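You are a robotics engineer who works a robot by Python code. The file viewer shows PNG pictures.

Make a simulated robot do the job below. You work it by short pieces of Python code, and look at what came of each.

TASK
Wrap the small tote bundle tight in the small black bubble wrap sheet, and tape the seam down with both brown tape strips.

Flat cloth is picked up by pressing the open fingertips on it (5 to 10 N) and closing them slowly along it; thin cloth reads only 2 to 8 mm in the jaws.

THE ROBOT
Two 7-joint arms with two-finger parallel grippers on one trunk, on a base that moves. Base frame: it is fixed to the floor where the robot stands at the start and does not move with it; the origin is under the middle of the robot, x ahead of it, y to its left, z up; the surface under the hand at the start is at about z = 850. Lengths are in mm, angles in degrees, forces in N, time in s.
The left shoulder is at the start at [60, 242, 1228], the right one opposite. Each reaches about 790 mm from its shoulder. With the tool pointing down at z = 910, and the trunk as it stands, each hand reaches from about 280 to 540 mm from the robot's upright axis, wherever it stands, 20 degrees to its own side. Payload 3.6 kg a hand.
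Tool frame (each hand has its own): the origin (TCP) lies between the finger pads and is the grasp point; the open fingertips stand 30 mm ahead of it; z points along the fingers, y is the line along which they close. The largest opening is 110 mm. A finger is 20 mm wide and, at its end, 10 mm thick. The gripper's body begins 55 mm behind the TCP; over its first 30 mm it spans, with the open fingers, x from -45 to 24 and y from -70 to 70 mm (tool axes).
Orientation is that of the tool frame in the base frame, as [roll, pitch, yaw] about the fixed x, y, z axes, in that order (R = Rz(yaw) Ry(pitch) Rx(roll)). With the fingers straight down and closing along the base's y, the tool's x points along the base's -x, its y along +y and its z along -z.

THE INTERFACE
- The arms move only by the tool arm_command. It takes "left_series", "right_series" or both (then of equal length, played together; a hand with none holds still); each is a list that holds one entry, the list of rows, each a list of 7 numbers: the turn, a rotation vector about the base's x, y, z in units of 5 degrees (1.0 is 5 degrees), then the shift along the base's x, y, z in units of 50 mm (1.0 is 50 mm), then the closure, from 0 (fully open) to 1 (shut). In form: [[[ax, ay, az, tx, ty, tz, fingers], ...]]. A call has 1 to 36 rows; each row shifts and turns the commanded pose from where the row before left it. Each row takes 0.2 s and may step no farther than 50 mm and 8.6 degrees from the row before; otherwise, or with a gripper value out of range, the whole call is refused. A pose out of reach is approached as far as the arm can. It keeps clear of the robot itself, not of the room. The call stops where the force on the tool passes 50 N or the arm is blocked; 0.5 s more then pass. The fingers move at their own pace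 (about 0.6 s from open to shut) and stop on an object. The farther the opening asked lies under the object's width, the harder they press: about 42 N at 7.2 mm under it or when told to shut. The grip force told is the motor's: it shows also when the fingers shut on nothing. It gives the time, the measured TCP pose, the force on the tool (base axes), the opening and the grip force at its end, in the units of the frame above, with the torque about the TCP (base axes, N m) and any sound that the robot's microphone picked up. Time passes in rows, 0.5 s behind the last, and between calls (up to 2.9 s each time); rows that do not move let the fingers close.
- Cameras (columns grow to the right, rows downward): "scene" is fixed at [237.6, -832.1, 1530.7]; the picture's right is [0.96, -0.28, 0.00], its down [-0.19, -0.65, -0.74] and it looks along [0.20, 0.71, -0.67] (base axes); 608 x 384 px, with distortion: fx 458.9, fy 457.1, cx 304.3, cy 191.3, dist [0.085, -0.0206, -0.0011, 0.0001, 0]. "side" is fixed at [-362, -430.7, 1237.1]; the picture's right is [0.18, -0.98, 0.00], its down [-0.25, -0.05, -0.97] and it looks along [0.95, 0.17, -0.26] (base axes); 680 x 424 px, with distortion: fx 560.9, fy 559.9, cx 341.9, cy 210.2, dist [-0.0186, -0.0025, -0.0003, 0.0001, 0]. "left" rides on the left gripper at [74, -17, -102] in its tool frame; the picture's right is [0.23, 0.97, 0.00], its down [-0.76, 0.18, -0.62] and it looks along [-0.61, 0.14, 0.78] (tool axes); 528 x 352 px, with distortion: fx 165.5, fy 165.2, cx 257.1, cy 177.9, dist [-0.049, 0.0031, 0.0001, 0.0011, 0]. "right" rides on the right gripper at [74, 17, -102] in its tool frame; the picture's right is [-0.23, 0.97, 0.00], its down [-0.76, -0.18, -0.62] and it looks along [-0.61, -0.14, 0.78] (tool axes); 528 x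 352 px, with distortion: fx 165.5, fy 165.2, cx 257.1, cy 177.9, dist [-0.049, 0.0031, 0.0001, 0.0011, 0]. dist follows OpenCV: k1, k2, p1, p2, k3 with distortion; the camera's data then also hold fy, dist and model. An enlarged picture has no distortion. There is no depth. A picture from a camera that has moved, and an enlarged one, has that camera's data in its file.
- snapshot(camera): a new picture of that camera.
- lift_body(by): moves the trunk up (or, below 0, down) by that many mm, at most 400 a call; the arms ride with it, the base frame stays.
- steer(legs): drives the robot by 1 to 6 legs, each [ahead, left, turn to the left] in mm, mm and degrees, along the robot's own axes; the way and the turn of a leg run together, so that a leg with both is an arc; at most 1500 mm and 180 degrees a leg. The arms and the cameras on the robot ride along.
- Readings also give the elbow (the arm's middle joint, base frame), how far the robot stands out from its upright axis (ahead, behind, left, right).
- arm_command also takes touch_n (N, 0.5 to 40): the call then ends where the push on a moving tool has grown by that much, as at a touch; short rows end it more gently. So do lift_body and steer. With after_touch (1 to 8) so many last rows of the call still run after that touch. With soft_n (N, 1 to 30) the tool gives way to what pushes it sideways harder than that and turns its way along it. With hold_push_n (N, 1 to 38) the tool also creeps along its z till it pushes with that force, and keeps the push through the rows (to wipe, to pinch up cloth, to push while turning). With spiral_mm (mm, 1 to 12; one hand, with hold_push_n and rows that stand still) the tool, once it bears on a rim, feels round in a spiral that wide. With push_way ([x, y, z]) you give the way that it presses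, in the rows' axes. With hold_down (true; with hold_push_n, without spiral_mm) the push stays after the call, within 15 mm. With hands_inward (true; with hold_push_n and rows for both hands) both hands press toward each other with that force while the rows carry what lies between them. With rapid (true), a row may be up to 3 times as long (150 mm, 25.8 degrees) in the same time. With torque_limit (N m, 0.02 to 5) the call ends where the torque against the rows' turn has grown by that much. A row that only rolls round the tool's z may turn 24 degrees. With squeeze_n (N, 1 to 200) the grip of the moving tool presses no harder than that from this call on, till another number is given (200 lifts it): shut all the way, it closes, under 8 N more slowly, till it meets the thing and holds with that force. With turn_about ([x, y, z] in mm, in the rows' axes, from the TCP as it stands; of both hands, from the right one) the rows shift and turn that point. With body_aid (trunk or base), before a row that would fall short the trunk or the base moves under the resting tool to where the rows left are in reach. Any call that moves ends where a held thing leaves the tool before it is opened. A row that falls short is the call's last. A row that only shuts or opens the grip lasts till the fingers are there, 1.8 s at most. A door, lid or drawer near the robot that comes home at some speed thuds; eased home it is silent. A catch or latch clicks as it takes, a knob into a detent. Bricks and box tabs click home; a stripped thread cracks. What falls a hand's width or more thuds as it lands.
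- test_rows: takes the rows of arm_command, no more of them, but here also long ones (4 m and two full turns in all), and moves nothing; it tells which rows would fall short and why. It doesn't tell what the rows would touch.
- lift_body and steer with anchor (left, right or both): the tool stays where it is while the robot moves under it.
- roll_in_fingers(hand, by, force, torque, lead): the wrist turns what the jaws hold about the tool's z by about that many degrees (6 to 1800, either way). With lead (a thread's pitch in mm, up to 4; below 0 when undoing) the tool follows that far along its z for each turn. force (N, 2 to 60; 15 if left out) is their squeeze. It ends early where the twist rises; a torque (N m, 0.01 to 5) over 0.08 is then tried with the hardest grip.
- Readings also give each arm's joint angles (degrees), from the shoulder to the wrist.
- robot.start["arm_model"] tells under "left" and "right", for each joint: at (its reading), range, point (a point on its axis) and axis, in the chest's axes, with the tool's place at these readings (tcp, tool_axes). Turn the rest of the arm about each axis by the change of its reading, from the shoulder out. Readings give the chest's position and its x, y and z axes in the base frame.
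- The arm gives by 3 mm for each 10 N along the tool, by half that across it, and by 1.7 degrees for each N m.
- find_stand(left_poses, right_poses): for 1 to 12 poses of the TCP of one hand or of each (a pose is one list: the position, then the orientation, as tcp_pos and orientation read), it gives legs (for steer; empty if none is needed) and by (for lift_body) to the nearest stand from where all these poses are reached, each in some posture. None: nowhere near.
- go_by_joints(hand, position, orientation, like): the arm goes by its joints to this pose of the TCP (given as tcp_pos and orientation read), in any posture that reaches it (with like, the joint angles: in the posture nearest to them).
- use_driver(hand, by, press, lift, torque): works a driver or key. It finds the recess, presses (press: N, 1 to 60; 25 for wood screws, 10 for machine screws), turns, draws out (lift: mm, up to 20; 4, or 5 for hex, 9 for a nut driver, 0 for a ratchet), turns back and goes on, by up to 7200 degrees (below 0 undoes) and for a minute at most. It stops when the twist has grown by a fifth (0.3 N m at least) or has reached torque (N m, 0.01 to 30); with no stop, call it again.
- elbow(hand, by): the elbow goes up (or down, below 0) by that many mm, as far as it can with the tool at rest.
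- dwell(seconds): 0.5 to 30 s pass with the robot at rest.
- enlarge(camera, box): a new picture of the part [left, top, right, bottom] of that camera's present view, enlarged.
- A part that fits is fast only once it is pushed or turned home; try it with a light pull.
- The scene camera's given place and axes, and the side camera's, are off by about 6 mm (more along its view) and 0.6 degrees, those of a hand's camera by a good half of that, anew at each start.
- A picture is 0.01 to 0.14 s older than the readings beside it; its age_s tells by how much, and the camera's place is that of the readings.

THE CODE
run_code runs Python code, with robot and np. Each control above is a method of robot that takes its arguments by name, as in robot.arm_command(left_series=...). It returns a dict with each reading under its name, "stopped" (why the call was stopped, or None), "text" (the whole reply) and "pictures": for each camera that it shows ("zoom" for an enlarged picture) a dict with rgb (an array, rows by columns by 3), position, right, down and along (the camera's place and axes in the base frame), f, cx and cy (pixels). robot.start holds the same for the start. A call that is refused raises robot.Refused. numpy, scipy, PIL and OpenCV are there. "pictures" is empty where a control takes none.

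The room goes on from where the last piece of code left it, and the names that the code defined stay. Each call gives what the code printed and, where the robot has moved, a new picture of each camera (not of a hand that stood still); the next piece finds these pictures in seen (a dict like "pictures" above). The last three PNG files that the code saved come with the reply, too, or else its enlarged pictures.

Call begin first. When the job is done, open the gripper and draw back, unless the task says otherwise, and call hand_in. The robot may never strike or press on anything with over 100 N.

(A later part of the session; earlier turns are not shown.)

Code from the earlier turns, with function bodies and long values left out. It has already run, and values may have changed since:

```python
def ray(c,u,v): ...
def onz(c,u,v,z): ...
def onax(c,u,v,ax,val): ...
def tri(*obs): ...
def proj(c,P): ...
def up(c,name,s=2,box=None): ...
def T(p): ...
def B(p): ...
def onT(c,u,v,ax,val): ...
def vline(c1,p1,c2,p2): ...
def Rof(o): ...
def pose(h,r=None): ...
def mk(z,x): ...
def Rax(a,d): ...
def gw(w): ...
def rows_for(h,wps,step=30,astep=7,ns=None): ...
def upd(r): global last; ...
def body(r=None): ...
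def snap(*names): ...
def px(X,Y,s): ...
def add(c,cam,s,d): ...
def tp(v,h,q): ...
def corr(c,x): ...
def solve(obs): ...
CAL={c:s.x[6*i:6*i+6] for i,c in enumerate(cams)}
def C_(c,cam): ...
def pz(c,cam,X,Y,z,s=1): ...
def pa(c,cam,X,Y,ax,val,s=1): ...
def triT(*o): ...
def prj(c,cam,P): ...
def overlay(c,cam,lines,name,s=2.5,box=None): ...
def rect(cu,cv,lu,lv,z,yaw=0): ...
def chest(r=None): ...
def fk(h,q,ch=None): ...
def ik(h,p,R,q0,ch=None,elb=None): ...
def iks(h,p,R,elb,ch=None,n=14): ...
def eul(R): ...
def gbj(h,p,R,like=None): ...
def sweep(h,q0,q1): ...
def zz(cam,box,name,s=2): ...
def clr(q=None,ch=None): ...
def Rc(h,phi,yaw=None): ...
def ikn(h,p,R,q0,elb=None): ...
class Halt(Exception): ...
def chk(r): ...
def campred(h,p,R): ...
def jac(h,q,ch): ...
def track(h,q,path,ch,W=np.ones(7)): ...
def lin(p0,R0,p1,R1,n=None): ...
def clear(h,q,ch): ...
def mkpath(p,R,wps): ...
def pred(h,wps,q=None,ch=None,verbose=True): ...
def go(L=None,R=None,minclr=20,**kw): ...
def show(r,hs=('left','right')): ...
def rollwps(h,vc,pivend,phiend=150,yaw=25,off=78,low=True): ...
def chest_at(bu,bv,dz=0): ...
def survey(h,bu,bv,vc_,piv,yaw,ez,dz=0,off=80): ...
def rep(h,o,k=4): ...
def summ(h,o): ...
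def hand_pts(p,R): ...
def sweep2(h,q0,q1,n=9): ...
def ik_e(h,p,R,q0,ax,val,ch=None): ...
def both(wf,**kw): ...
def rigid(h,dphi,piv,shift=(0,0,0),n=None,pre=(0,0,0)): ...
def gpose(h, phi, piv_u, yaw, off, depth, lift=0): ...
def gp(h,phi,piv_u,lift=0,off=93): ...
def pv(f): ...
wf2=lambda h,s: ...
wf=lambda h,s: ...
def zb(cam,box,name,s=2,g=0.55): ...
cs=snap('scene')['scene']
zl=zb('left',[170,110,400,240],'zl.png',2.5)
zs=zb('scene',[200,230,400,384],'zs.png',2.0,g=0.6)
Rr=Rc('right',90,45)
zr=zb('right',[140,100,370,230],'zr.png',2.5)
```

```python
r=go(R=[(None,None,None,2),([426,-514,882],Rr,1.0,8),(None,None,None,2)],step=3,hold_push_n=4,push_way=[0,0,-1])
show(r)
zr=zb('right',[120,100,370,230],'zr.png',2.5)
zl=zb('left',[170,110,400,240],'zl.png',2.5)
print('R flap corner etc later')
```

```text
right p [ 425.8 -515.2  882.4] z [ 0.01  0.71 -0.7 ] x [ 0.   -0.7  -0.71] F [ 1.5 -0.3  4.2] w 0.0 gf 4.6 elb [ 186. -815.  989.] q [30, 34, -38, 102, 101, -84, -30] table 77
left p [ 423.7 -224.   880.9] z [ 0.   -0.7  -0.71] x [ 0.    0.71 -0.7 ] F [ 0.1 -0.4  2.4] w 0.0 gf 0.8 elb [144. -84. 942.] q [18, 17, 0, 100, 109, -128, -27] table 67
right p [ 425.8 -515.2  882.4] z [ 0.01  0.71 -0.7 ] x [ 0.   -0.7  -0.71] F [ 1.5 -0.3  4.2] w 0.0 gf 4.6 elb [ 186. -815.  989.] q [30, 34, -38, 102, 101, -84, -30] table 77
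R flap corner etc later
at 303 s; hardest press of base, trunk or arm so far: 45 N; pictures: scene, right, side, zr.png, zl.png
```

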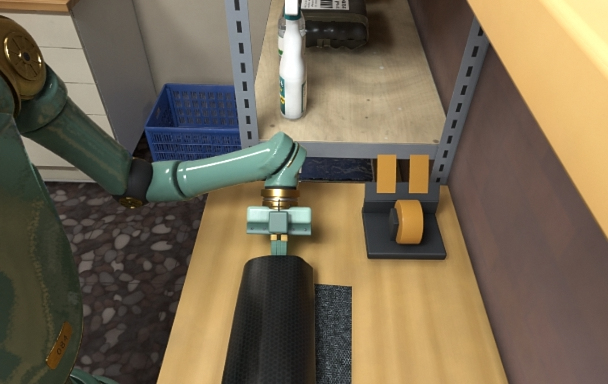

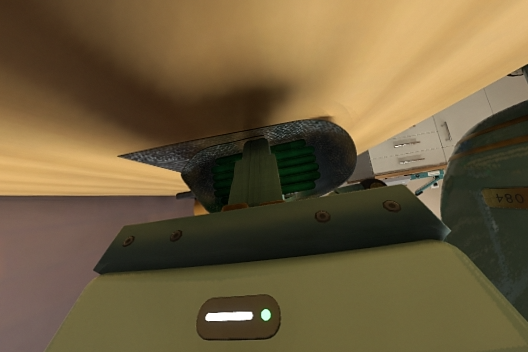

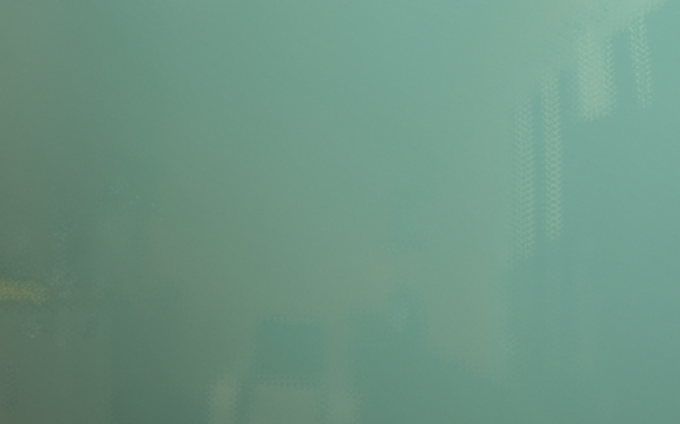

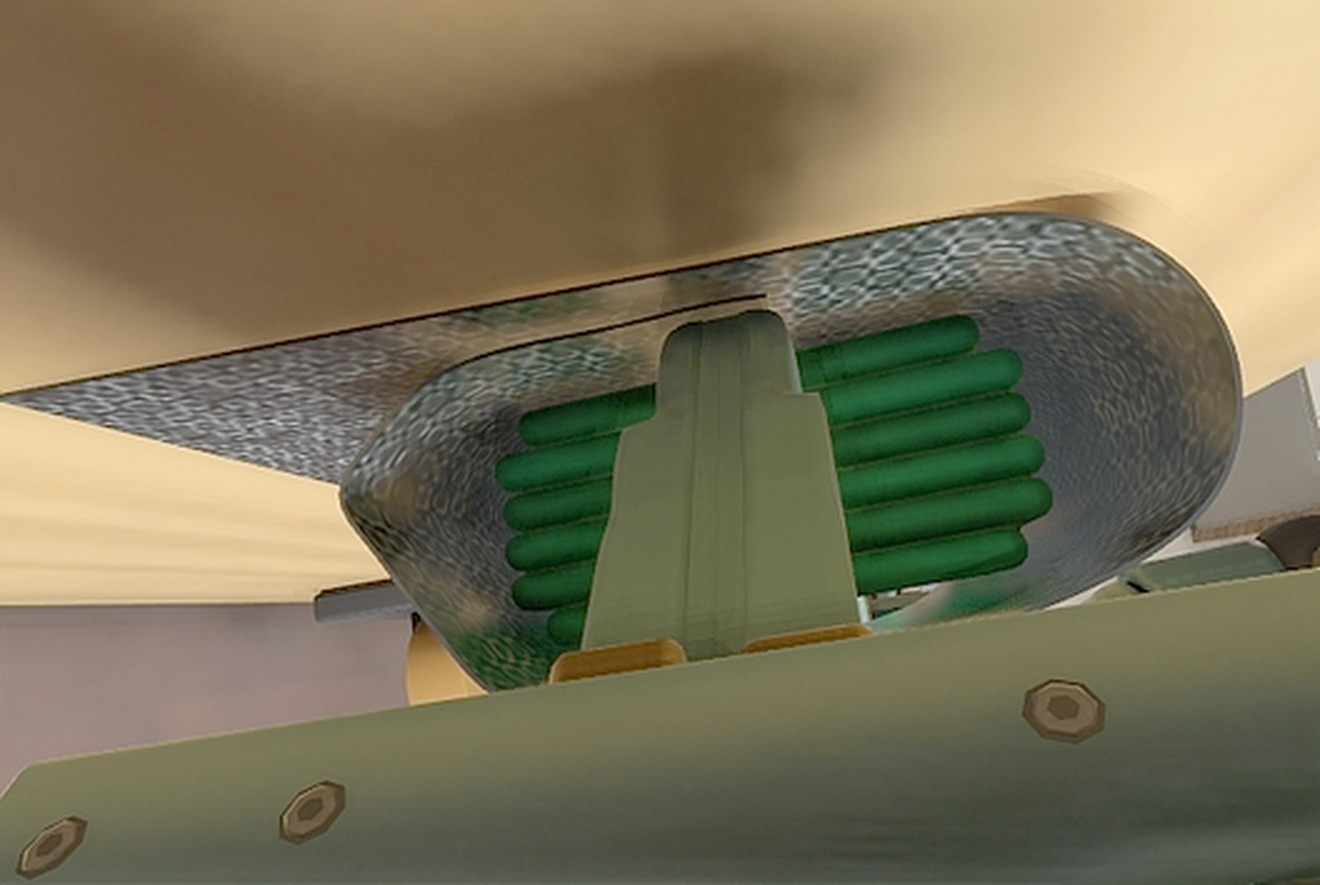

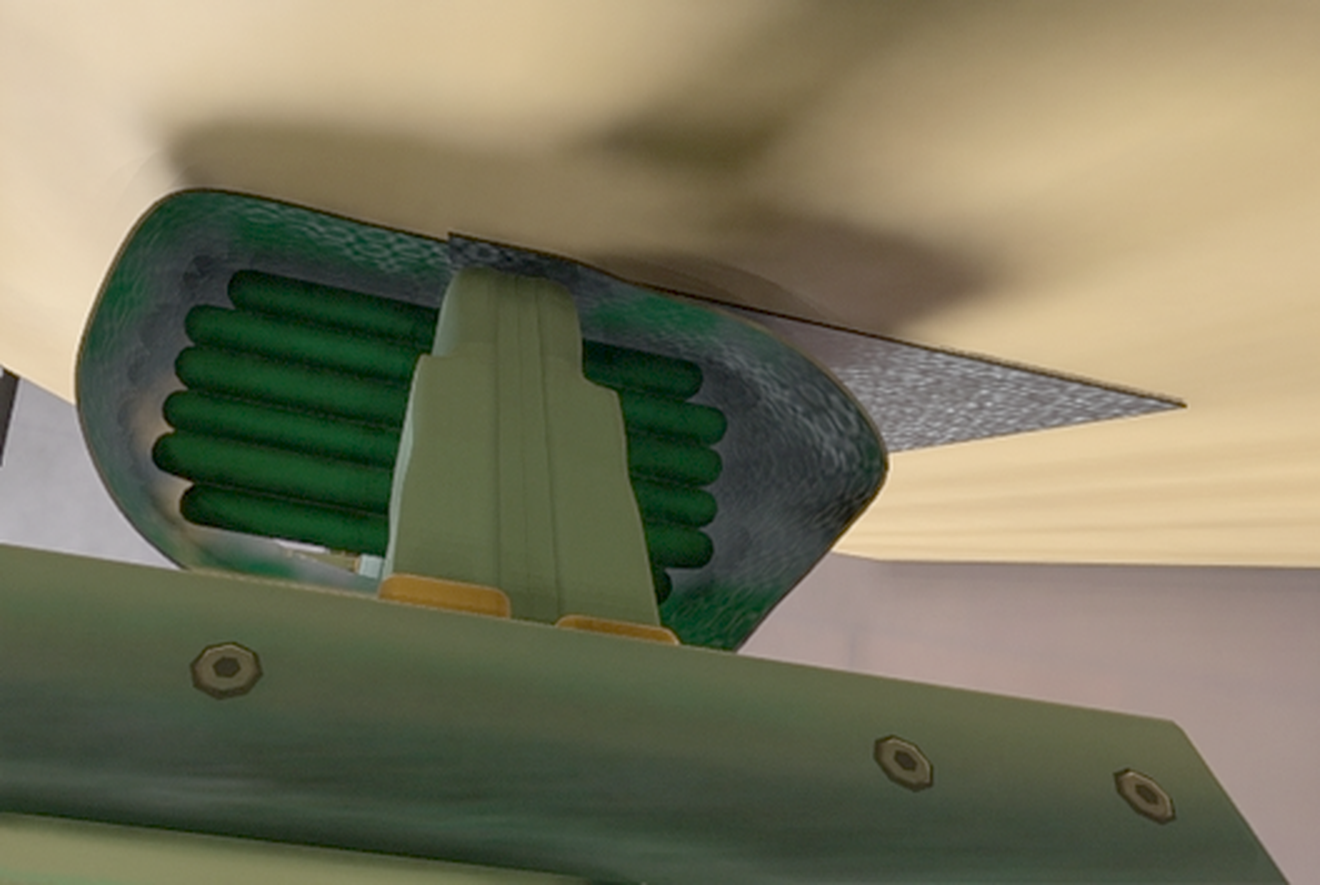

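```python
r=go(L=[(None,None,None,4)],hold_push_n=8,push_way=[0,0,-1],hold_down=True)
Rd=Rc('right',90,15)
W=[([426,-516,890],None,1.0,2),([426,-555,895],None,1.0,2),([420,-560,985],None,1.0,2),([395,-375,985],Rd,1.0,3),(None,None,None,2)]
o,m,_=pred('right',W); summ('right',o)
r=go(R=W,step=25)
show(r)
cr=snap('right')['right']; up(cr,'r.png',2)
cs=snap('scene')['scene']; up(cs,'s.png',2)
```

```text
left p [ 423.8 -224.   880.4] z [ 0.01 -0.71 -0.7 ] x [ 0.    0.7  -0.71] F [-1.2 -0.4  8.8] w 0.0 gf 1.1 elb [144. -84. 942.] q [18, 17, 0, 99, 109, -128, -28] table 67
 pred right q [68, 13, -70, 104, 105, -114, 31] elb [ 336. -696. 1090.] maxerr 0.0 min clr lamp 69 end {}
   margin [ 96.  36.  77.  28.  48.  50. 139.] err 0.0 {'shelf': 393, 'lamp': 69, 'table': 85} end [  68.   13.  -70.  104.  105. -114.   31.] [ 336. -696. 1090.]
right p [ 395.6 -374.1  982.1] z [-0.    0.26 -0.97] x [ 0.   -0.97 -0.26] F [-0.4  0.2  0.3] w 0.0 gf 4.2 elb [ 335. -695. 1092.] q [68, 12, -71, 104, 105, -114, 31] table 190
left p [ 423.7 -223.8  880.4] z [ 0.   -0.71 -0.7 ] x [ 0.    0.7  -0.71] F [-0.6  0.   8.4] w 0.0 gf 1.4 elb [143. -83. 941.] q [18, 17, 0, 100, 109, -128, -28] table 66
right p [ 395.6 -374.1  982.1] z [-0.    0.26 -0.97] x [ 0.   -0.97 -0.26] F [-0.4  0.2  0.3] w 0.0 gf 4.2 elb [ 335. -695. 1092.] q [68, 12, -71, 104, 105, -114, 31] table 190
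at 308 s; hardest press of base, trunk or arm so far: 45 N; pictures: scene, right, side, r.png, s.png
```

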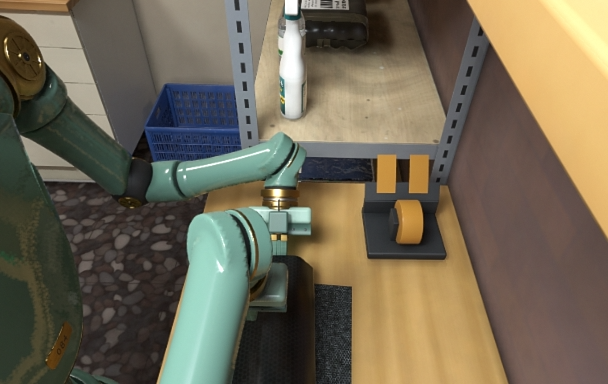

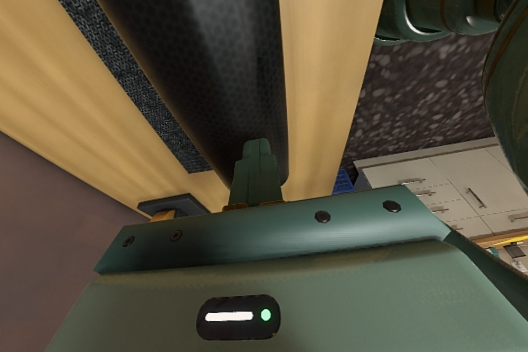

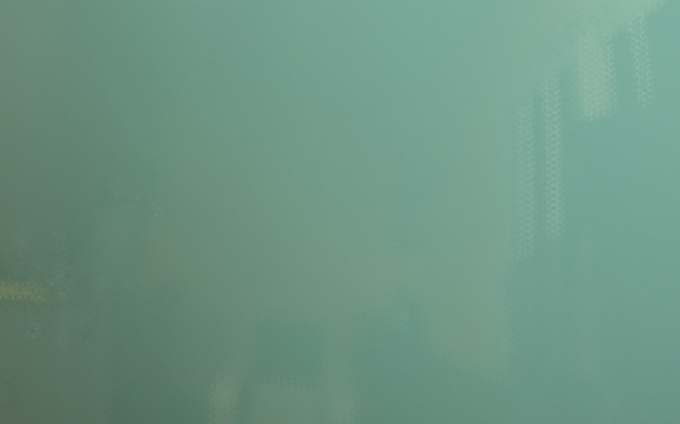

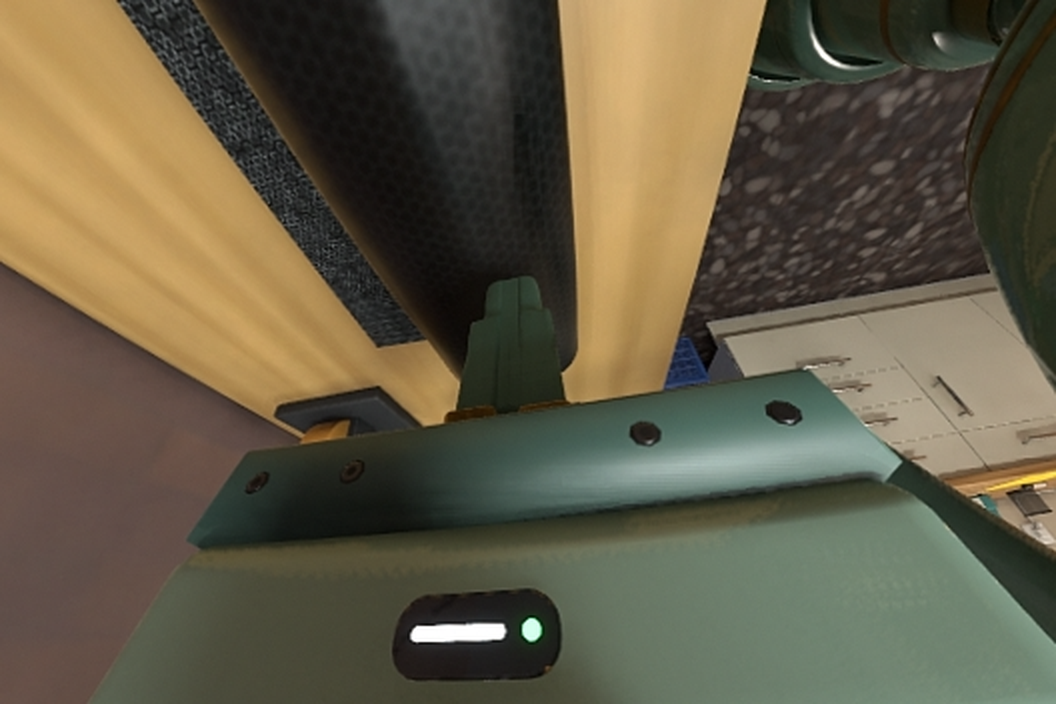

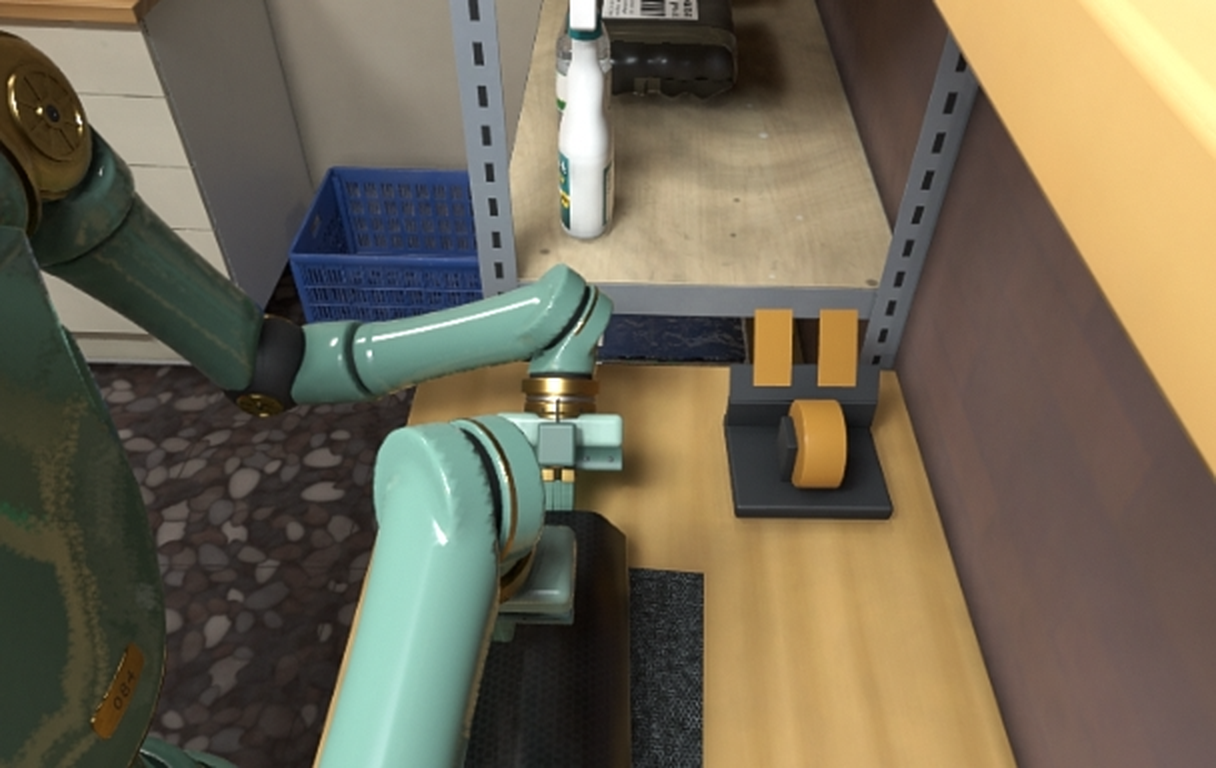

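```python
r=go(R=[([390,-372,952],Rd,1.0,2)],step=20)
r=go(R=[([390,-372,928],Rd,1.0,8)],step=3,touch_n=2)
p0=pose('right')[0]
r=go(R=[(None,None,None,1),(p0+[30,0,0],Rd,1.0,10),(None,None,None,1)],step=3,hold_push_n=2.5,push_way=[0,0,-1])
show(r)
zl=zb('left',[170,110,400,240],'zl.png',2.5)
cr=snap('right')['right']; up(cr,'r.png',2)
```

```text
right p [ 388.  -371.6  952.5] z [-0.    0.26 -0.97] x [ 0.   -0.97 -0.26] F [-0.6  0.   0.3] w 0.0 gf 4.9 elb [ 324. -693. 1070.] q [64, 12, -71, 104, 99, -112, 29] table 168
STOPPED: stopped in row 8 (right hand): the force on the tool changed by as much as was asked; the 
right p [ 390.7 -372.1  935. ] z [-0.    0.26 -0.97] x [ 0.   -0.97 -0.26] F [-0.5  0.3  2.6] w 0.0 gf 4.2 elb [ 319. -694. 1058.] q [62, 12, -72, 102, 96, -110, 26] table 158
right p [ 420.4 -372.   935.3] z [-0.    0.26 -0.97] x [-0.   -0.97 -0.26] F [-0.5  0.9  2.2] w 0.0 gf 4.0 elb [ 320. -686. 1063.] q [63, 11, -70, 95, 97, -109, 20] table 164
left p [ 423.6 -223.8  880.4] z [ 0.01 -0.71 -0.7 ] x [-0.    0.7  -0.71] F [1.5 0.2 9. ] w 0.0 gf 0.9 elb [140. -83. 940.] q [18, 17, 0, 100, 109, -127, -28] table 66
right p [ 420.4 -372.   935.3] z [-0.    0.26 -0.97] x [-0.   -0.97 -0.26] F [-0.5  0.9  2.2] w 0.0 gf 4.0 elb [ 320. -686. 1063.] q [63, 11, -70, 95, 97, -109, 20] table 164
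at 314 s; hardest press of base, trunk or arm so far: 45 N; pictures: scene, right, side, zl.png, r.png
```

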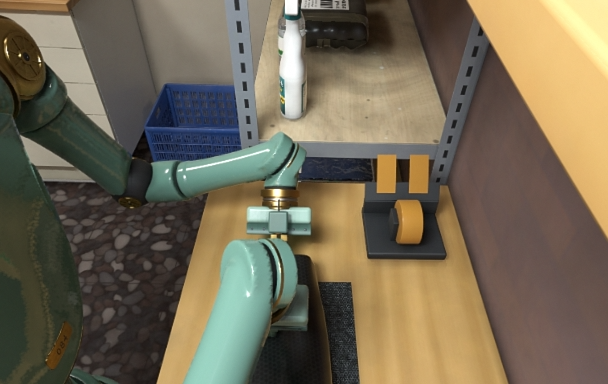

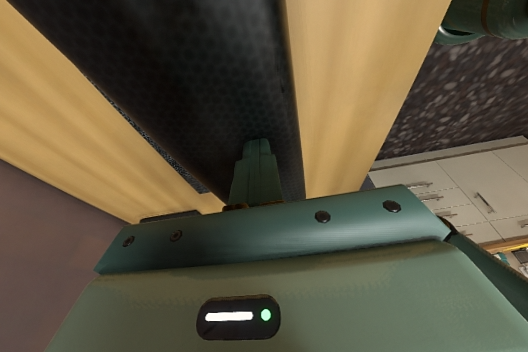

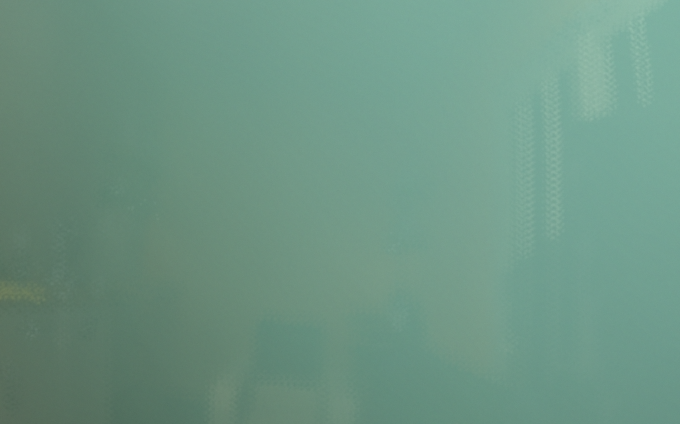

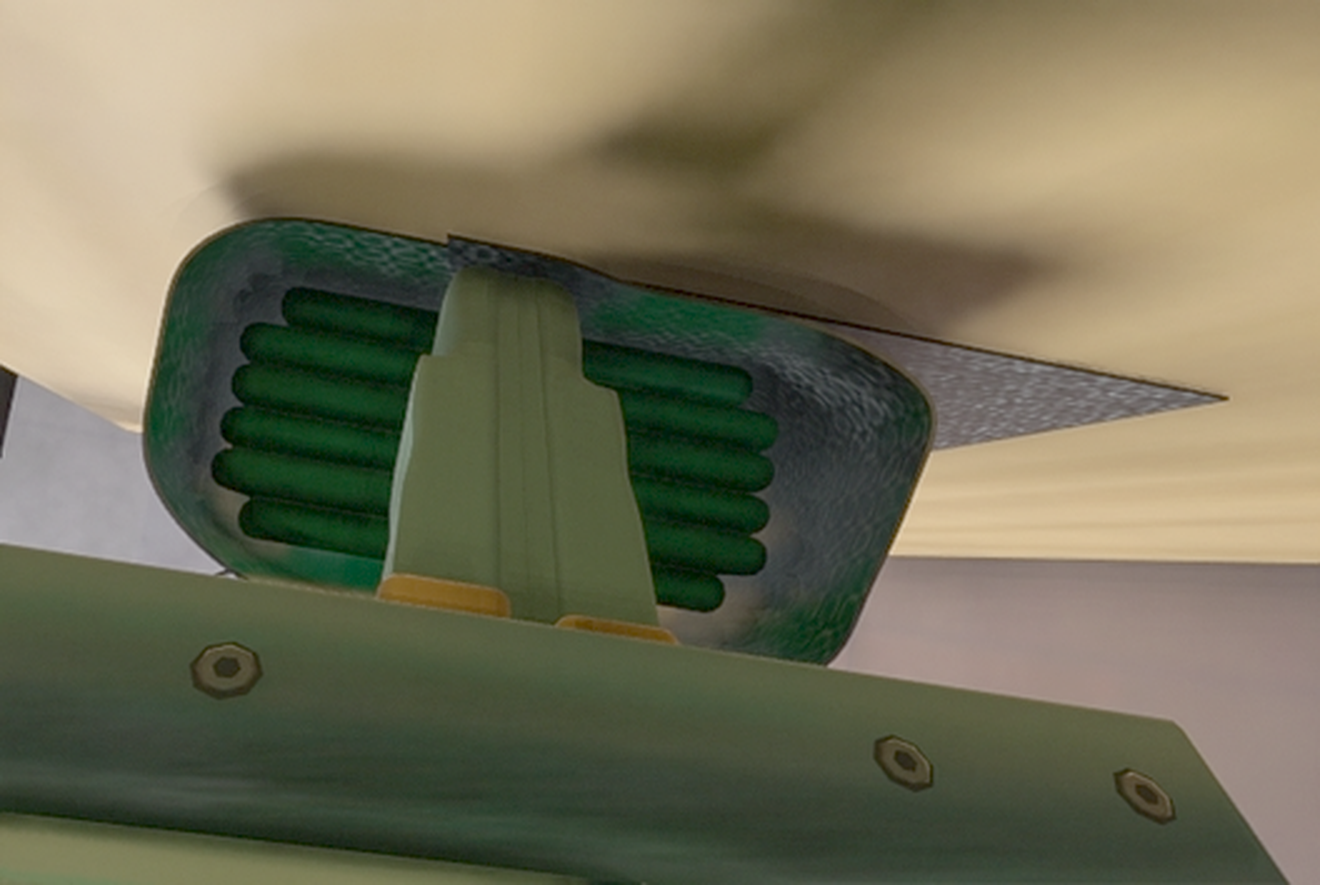

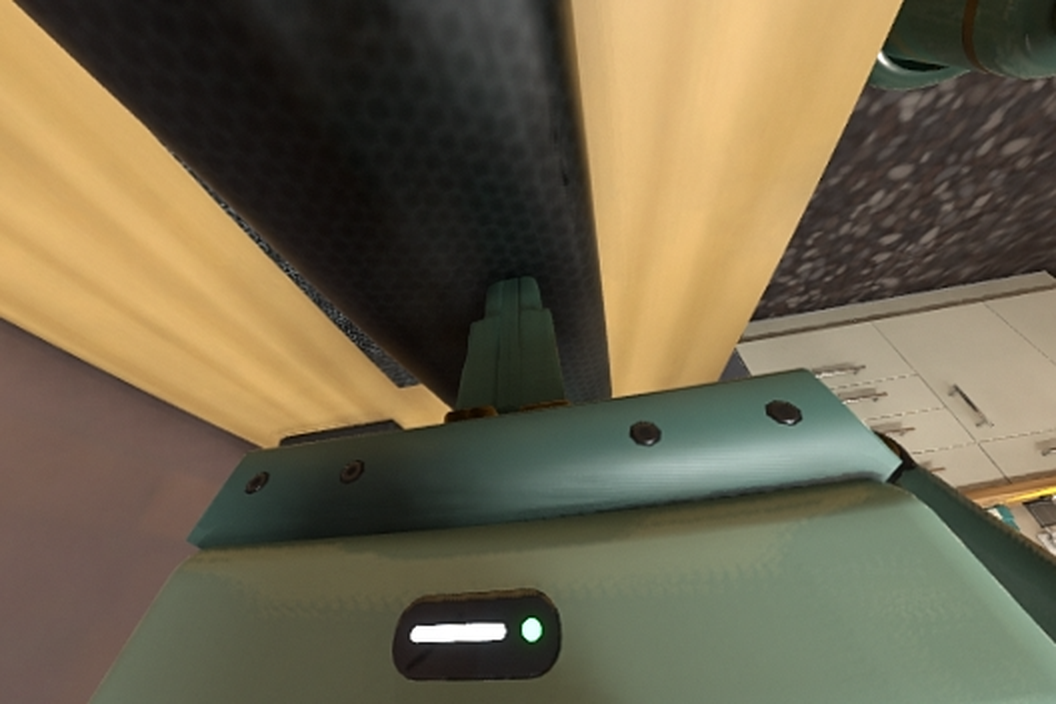

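```python
p0=pose('right')[0]
r=go(R=[(None,None,None,1),(p0+[30,0,0],Rd,1.0,10),(None,None,None,1)],step=3,hold_push_n=2.5,push_way=[0,0,-1])
show(r)
zl=zb('left',[170,110,400,240],'zl.png',2.5)
cs=snap('scene')['scene']; up(cs,'s.png',2)
```

```text
right p [ 449.9 -370.9  935.5] z [-0.    0.26 -0.97] x [ 0.   -0.97 -0.26] F [-1.3  0.2  1.7] w 0.0 gf 3.5 elb [ 328. -674. 1072.] q [64, 9, -68, 88, 97, -108, 14] table 166
left p [ 423.6 -223.8  880.4] z [ 0.01 -0.71 -0.7 ] x [-0.    0.7  -0.71] F [ 1.1 -0.2  8.6] w 0.0 gf 0.9 elb [140. -83. 940.] q [18, 17, 0, 100, 109, -127, -28] table 66
right p [ 449.9 -370.9  935.5] z [-0.    0.26 -0.97] x [ 0.   -0.97 -0.26] F [-1.3  0.2  1.7] w 0.0 gf 3.5 elb [ 328. -674. 1072.] q [64, 9, -68, 88, 97, -108, 14] table 166
at 316 s; hardest press of base, trunk or arm so far: 45 N; pictures: scene, right, side, zl.png, s.png
```

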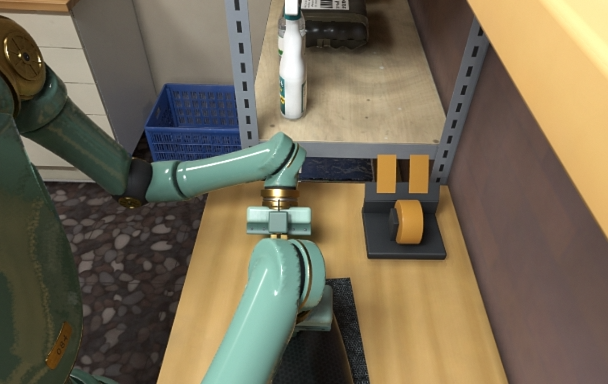

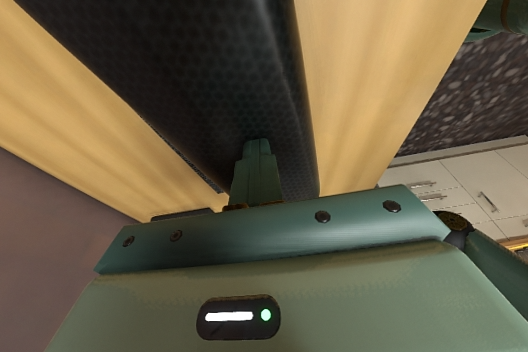

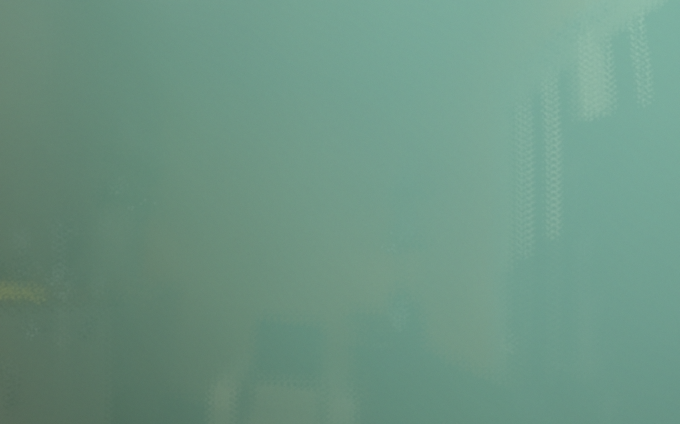

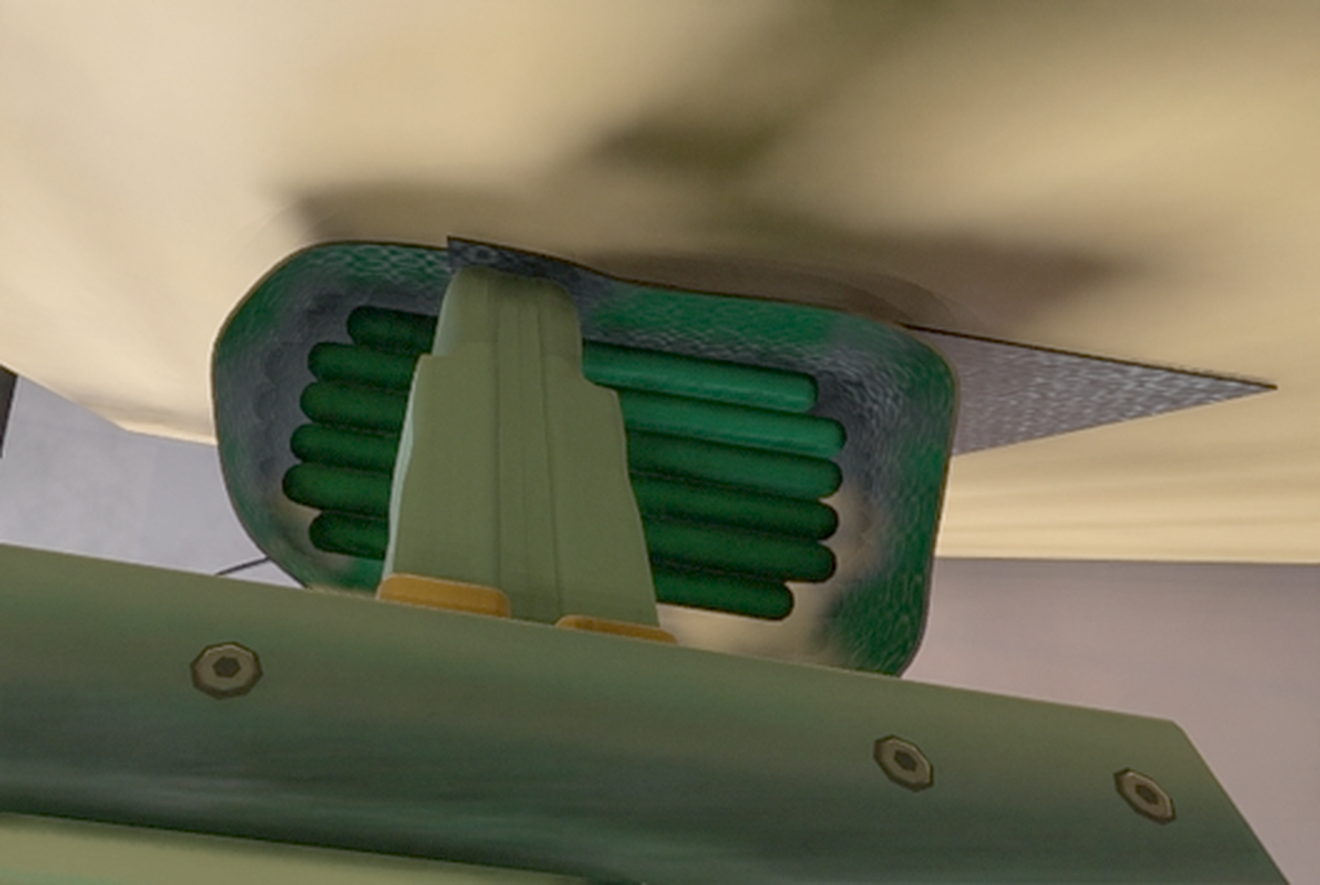

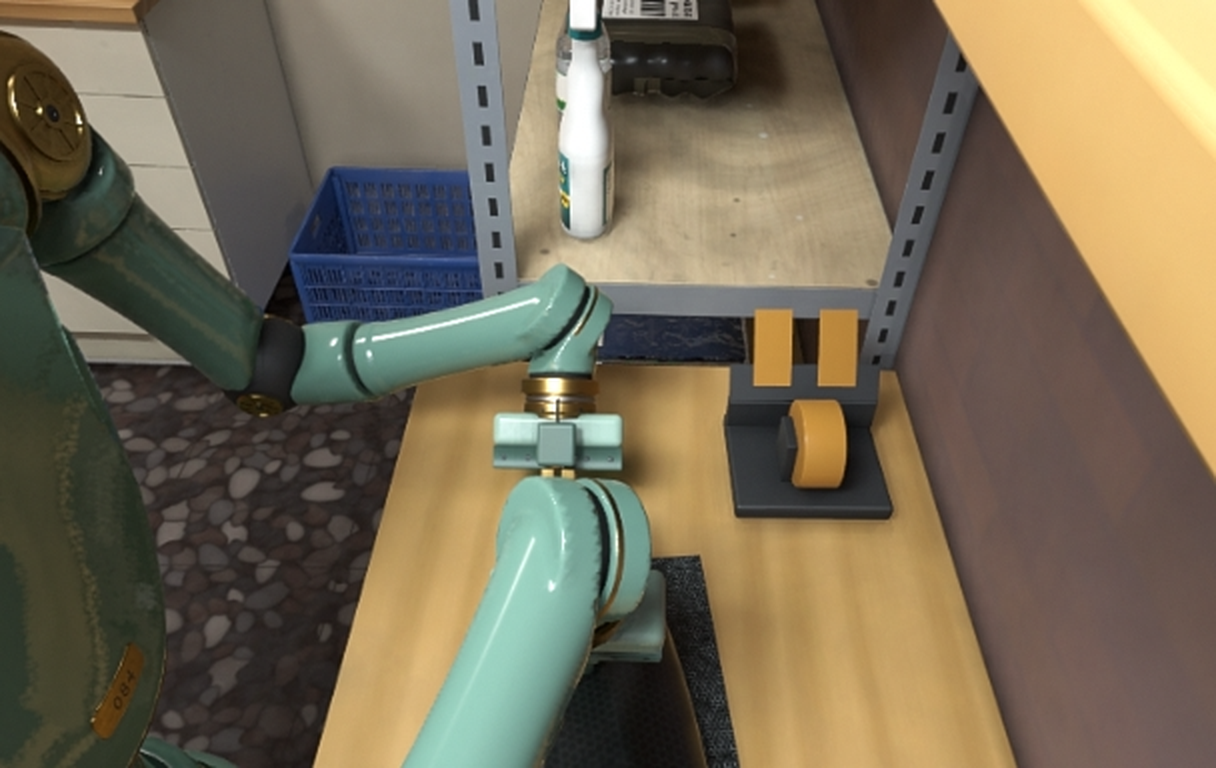

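```python
print('L bundle bottom corners', pz(zl,'left',347,312,856,2.5), pz(zl,'left',818,380,858,2.5),'tip',pz(zl,'left',447,237,856,2.5),'corner',pz(zl,'left',1276,386,852,2.5))
print('scene flap edge',pz(cs,'scene',700,555,852,2), pz(cs,'scene',738,766,852,2))
W=[([450,-371,975],None,1.0,3),([450,-560,985],Rr,1.0,3),([455,-575,915],Rr,1.0,3),(None,None,None,2)]
o,m,_=pred('right',W); summ('right',o)
r=go(R=W,step=25)
zr=zb('right',[130,90,360,220],'zr.png',2.5)
zl=zb('left',[170,110,400,240],'zl.png',2.5)
cs=snap('scene')['scene']; up(cs,'s.png',2)
```

```text
L bundle bottom corners [ 396.9 -260.8  856. ] [ 478.1 -237.9  858. ] tip [ 409.8 -210.2  856. ] corner [ 540.5 -212.5  852. ]
scene flap edge [ 549.5 -223.9  852. ] [ 569.7 -412.5  852. ]
 pred right q [36, 40, -35, 98, 113, -89, -33] elb [ 200. -845. 1022.] maxerr 0.0 min clr lamp 81 end {'lamp': 97}
   margin [101.  32.  80.  37.  46.  52. 139.] err 0.0 {'shelf': 389, 'lamp': 81, 'table': 111} end [ 36.  40. -35.  98. 113. -89. -33.] [ 200. -845. 1022.]
right p [ 456.9 -574.6  914.6] z [ 0.    0.71 -0.7 ] x [-0.   -0.7  -0.71] F [ 0.5 -0.2  0.3] w 0.0 gf 4.5 elb [ 201. -844. 1023.] q [36, 40, -36, 97, 113, -88, -34] lamp 97
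at 320 s; hardest press of base, trunk or arm so far: 45 N; pictures: scene, right, side, zr.png, zl.png, s.png
```

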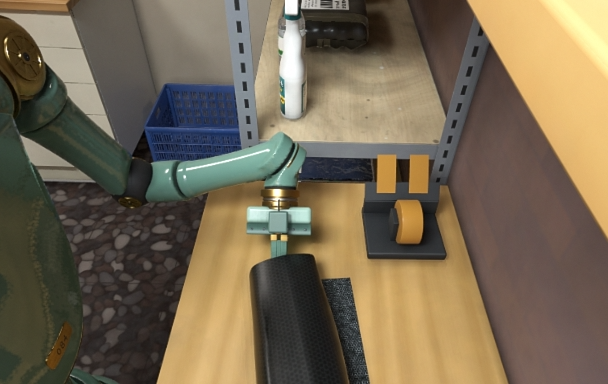

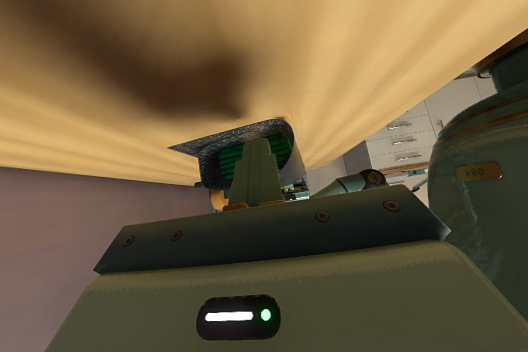

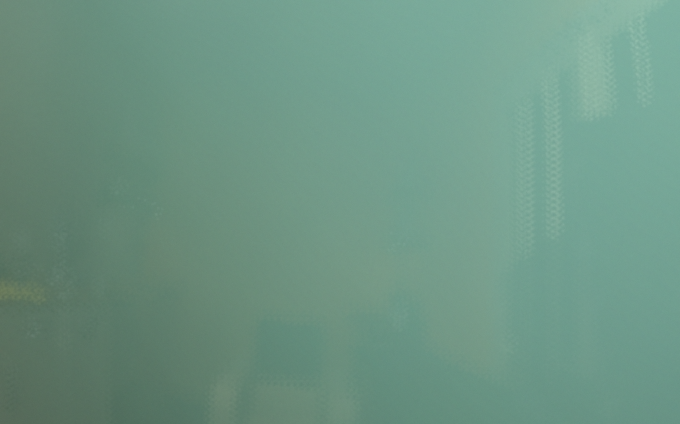

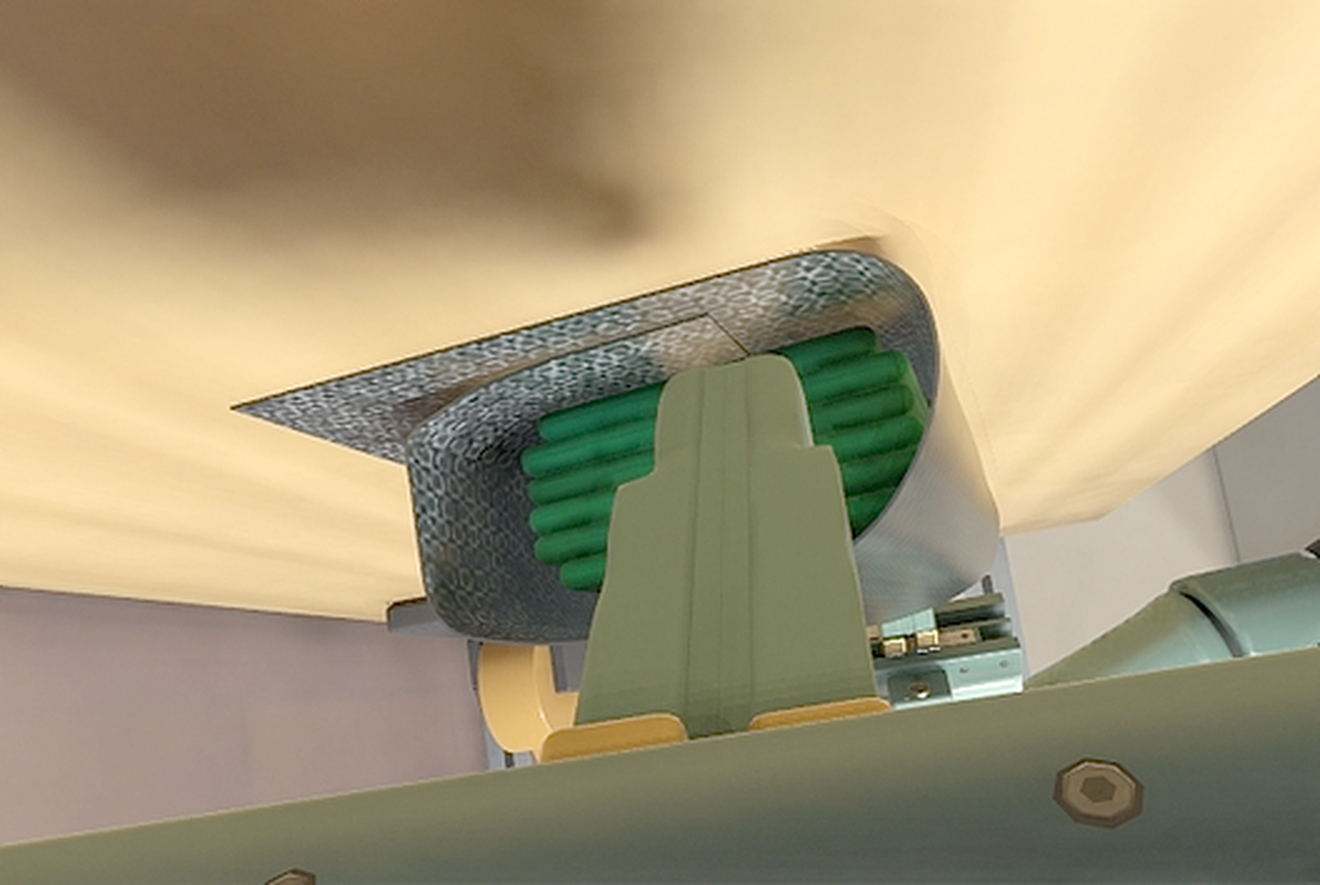

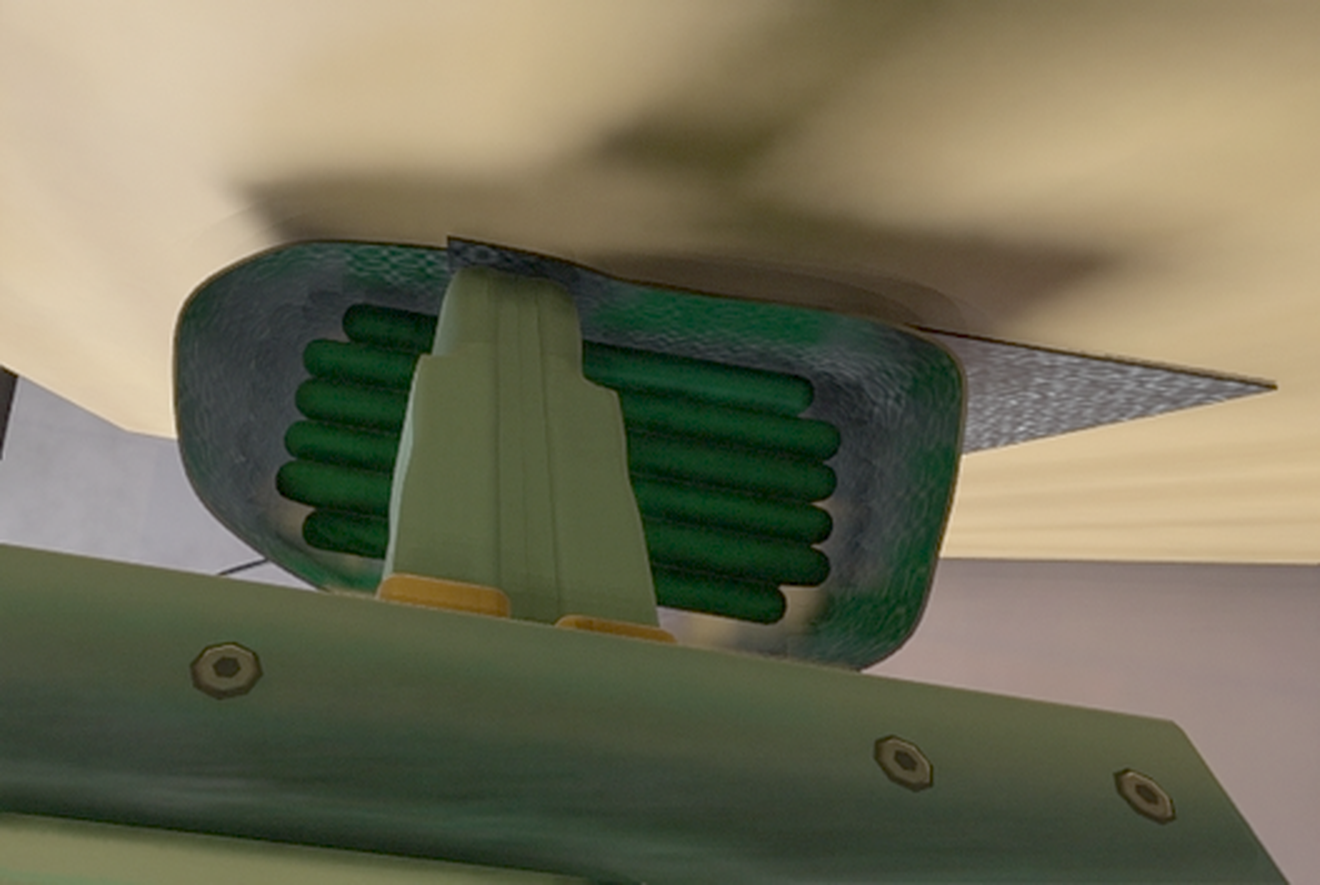

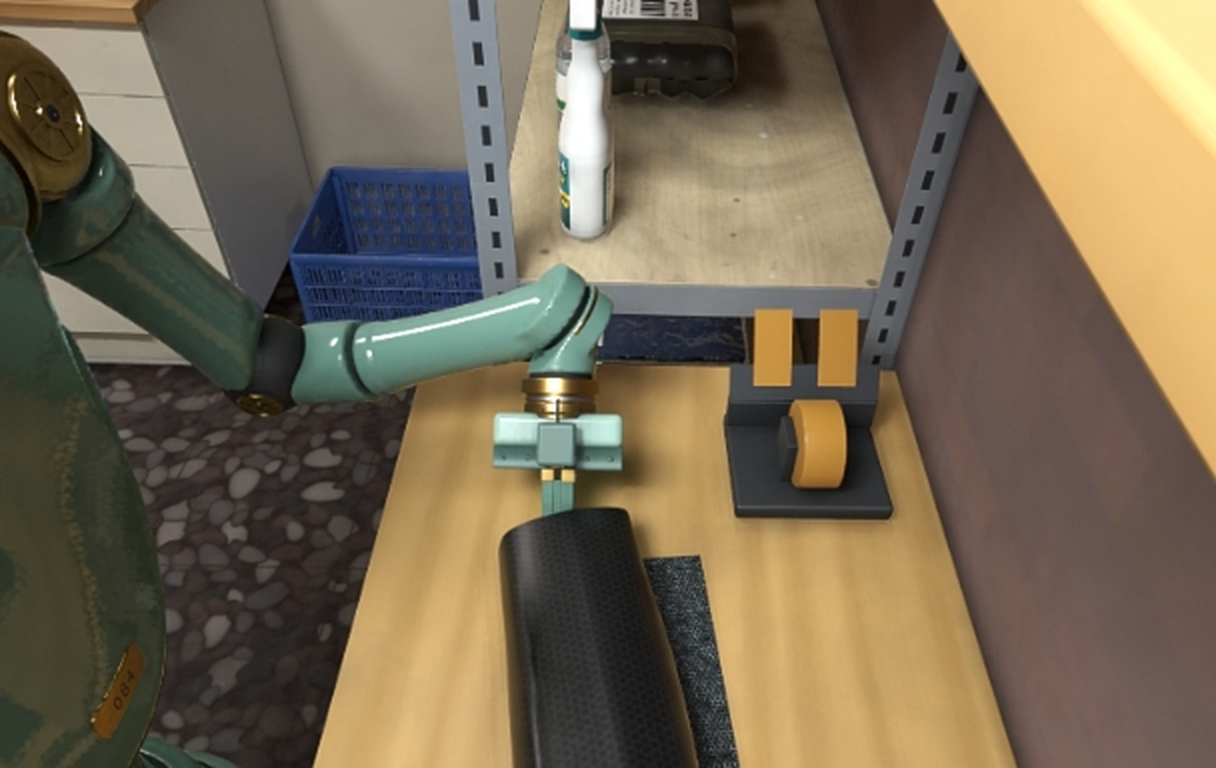

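```python
print('R inner tip',pz(zr,'right',707,315,856,2.5),'outer corner',pz(zr,'right',232,408,852,2.5))
print('R bundle bottom corners', pz(zr,'right',538,422,858,2.5), pz(zr,'right',876,330,856,2.5))
for p in [(410,440),(480,385),(430,600),(470,637),(590,638),(937,350),(900,490),(855,540),(830,252)]:
    print(p, pa(zr,'right',*p,1,-503,2.5).round(0))
```

```text
R inner tip [ 462.5 -508.   856. ] outer corner [ 578.4 -502.1  852. ]
R bundle bottom corners [ 516.3 -467.2  858. ] [ 426.5 -479.2  856. ]
(410, 440) [ 534. -503.  868.]
(480, 385) [ 516. -503.  859.]
(430, 600) [ 534. -503.  905.]
(470, 637) [ 526. -503.  915.]
(590, 638) [ 499. -503.  919.]
(937, 350) [ 416. -503.  872.]
(900, 490) [ 429. -503.  899.]
(855, 540) [ 440. -503.  908.]
(830, 252) [ 435. -503.  846.]
at 320 s; hardest press of base, trunk or arm so far: 45 N; pictures: none, as the robot has not moved
```

```python
r=go(R=[([477,-545,893],Rr,1.0,2),([477,-512,891],Rr,1.0,2),(None,None,None,1)],step=15)
r=go(R=[([477,-512,876],Rr,1.0,6)],step=3,touch_n=2.5)
r=go(R=[(None,None,None,4)],hold_push_n=9,push_way=[0,0,-1],hold_down=True)
zr=zb('right',[130,90,360,220],'zr.png',2.5)
Rl=Rc('left',90,45); Ld=Rc('left',90,15)
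W=[([424,-223,888],None,1.0,2),([424,-185,893],None,1.0,2),([424,-185,975],None,1.0,2),([432,-300,985],Rc('left',90,30),1.0,3),([436,-385,975],Ld,1.0,3),(None,None,None,1)]
o,m,_=pred('left',W); summ('left',o)
```

```text
right p [ 477.2 -511.4  890.9] z [-0.    0.7  -0.71] x [ 0.   -0.71 -0.7 ] F [-0.5  0.2  0.3] w 0.0 gf 4.3 elb [ 229. -798. 1005.] q [40, 30, -41, 90, 105, -86, -33] table 87
STOPPED: stopped in row 6 (right hand): the force on the tool changed by as much as was asked; the 
right p [ 476.6 -512.   882.1] z [ 0.    0.71 -0.71] x [ 0.   -0.71 -0.71] F [ 0.3 -0.9  2.7] w 0.0 gf 4.5 elb [ 226. -792. 1001.] q [39, 30, -41, 89, 105, -85, -35] table 77
right p [ 476.3 -513.6  881. ] z [ 0.    0.71 -0.7 ] x [ 0.   -0.7  -0.71] F [2.  0.7 9.9] w 0.0 gf 4.6 elb [ 224. -793. 1002.] q [39, 30, -40, 89, 105, -85, -36] table 76
 pred left q [52, 13, -47, 103, 108, -138, 26] elb [ 291. -123. 1027.] maxerr 0.0 min clr shelf 19 end {}
   margin [ 84.  36. 100.  32.  36.  26. 144.] err 0.0 {'shelf': 19, 'lamp': 623, 'table': 70} end [  52.   13.  -47.  103.  108. -138.   26.] [ 291. -123. 1027.]
at 324 s; hardest press of base, trunk or arm so far: 45 N; pictures: scene, right, side, zr.png
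```

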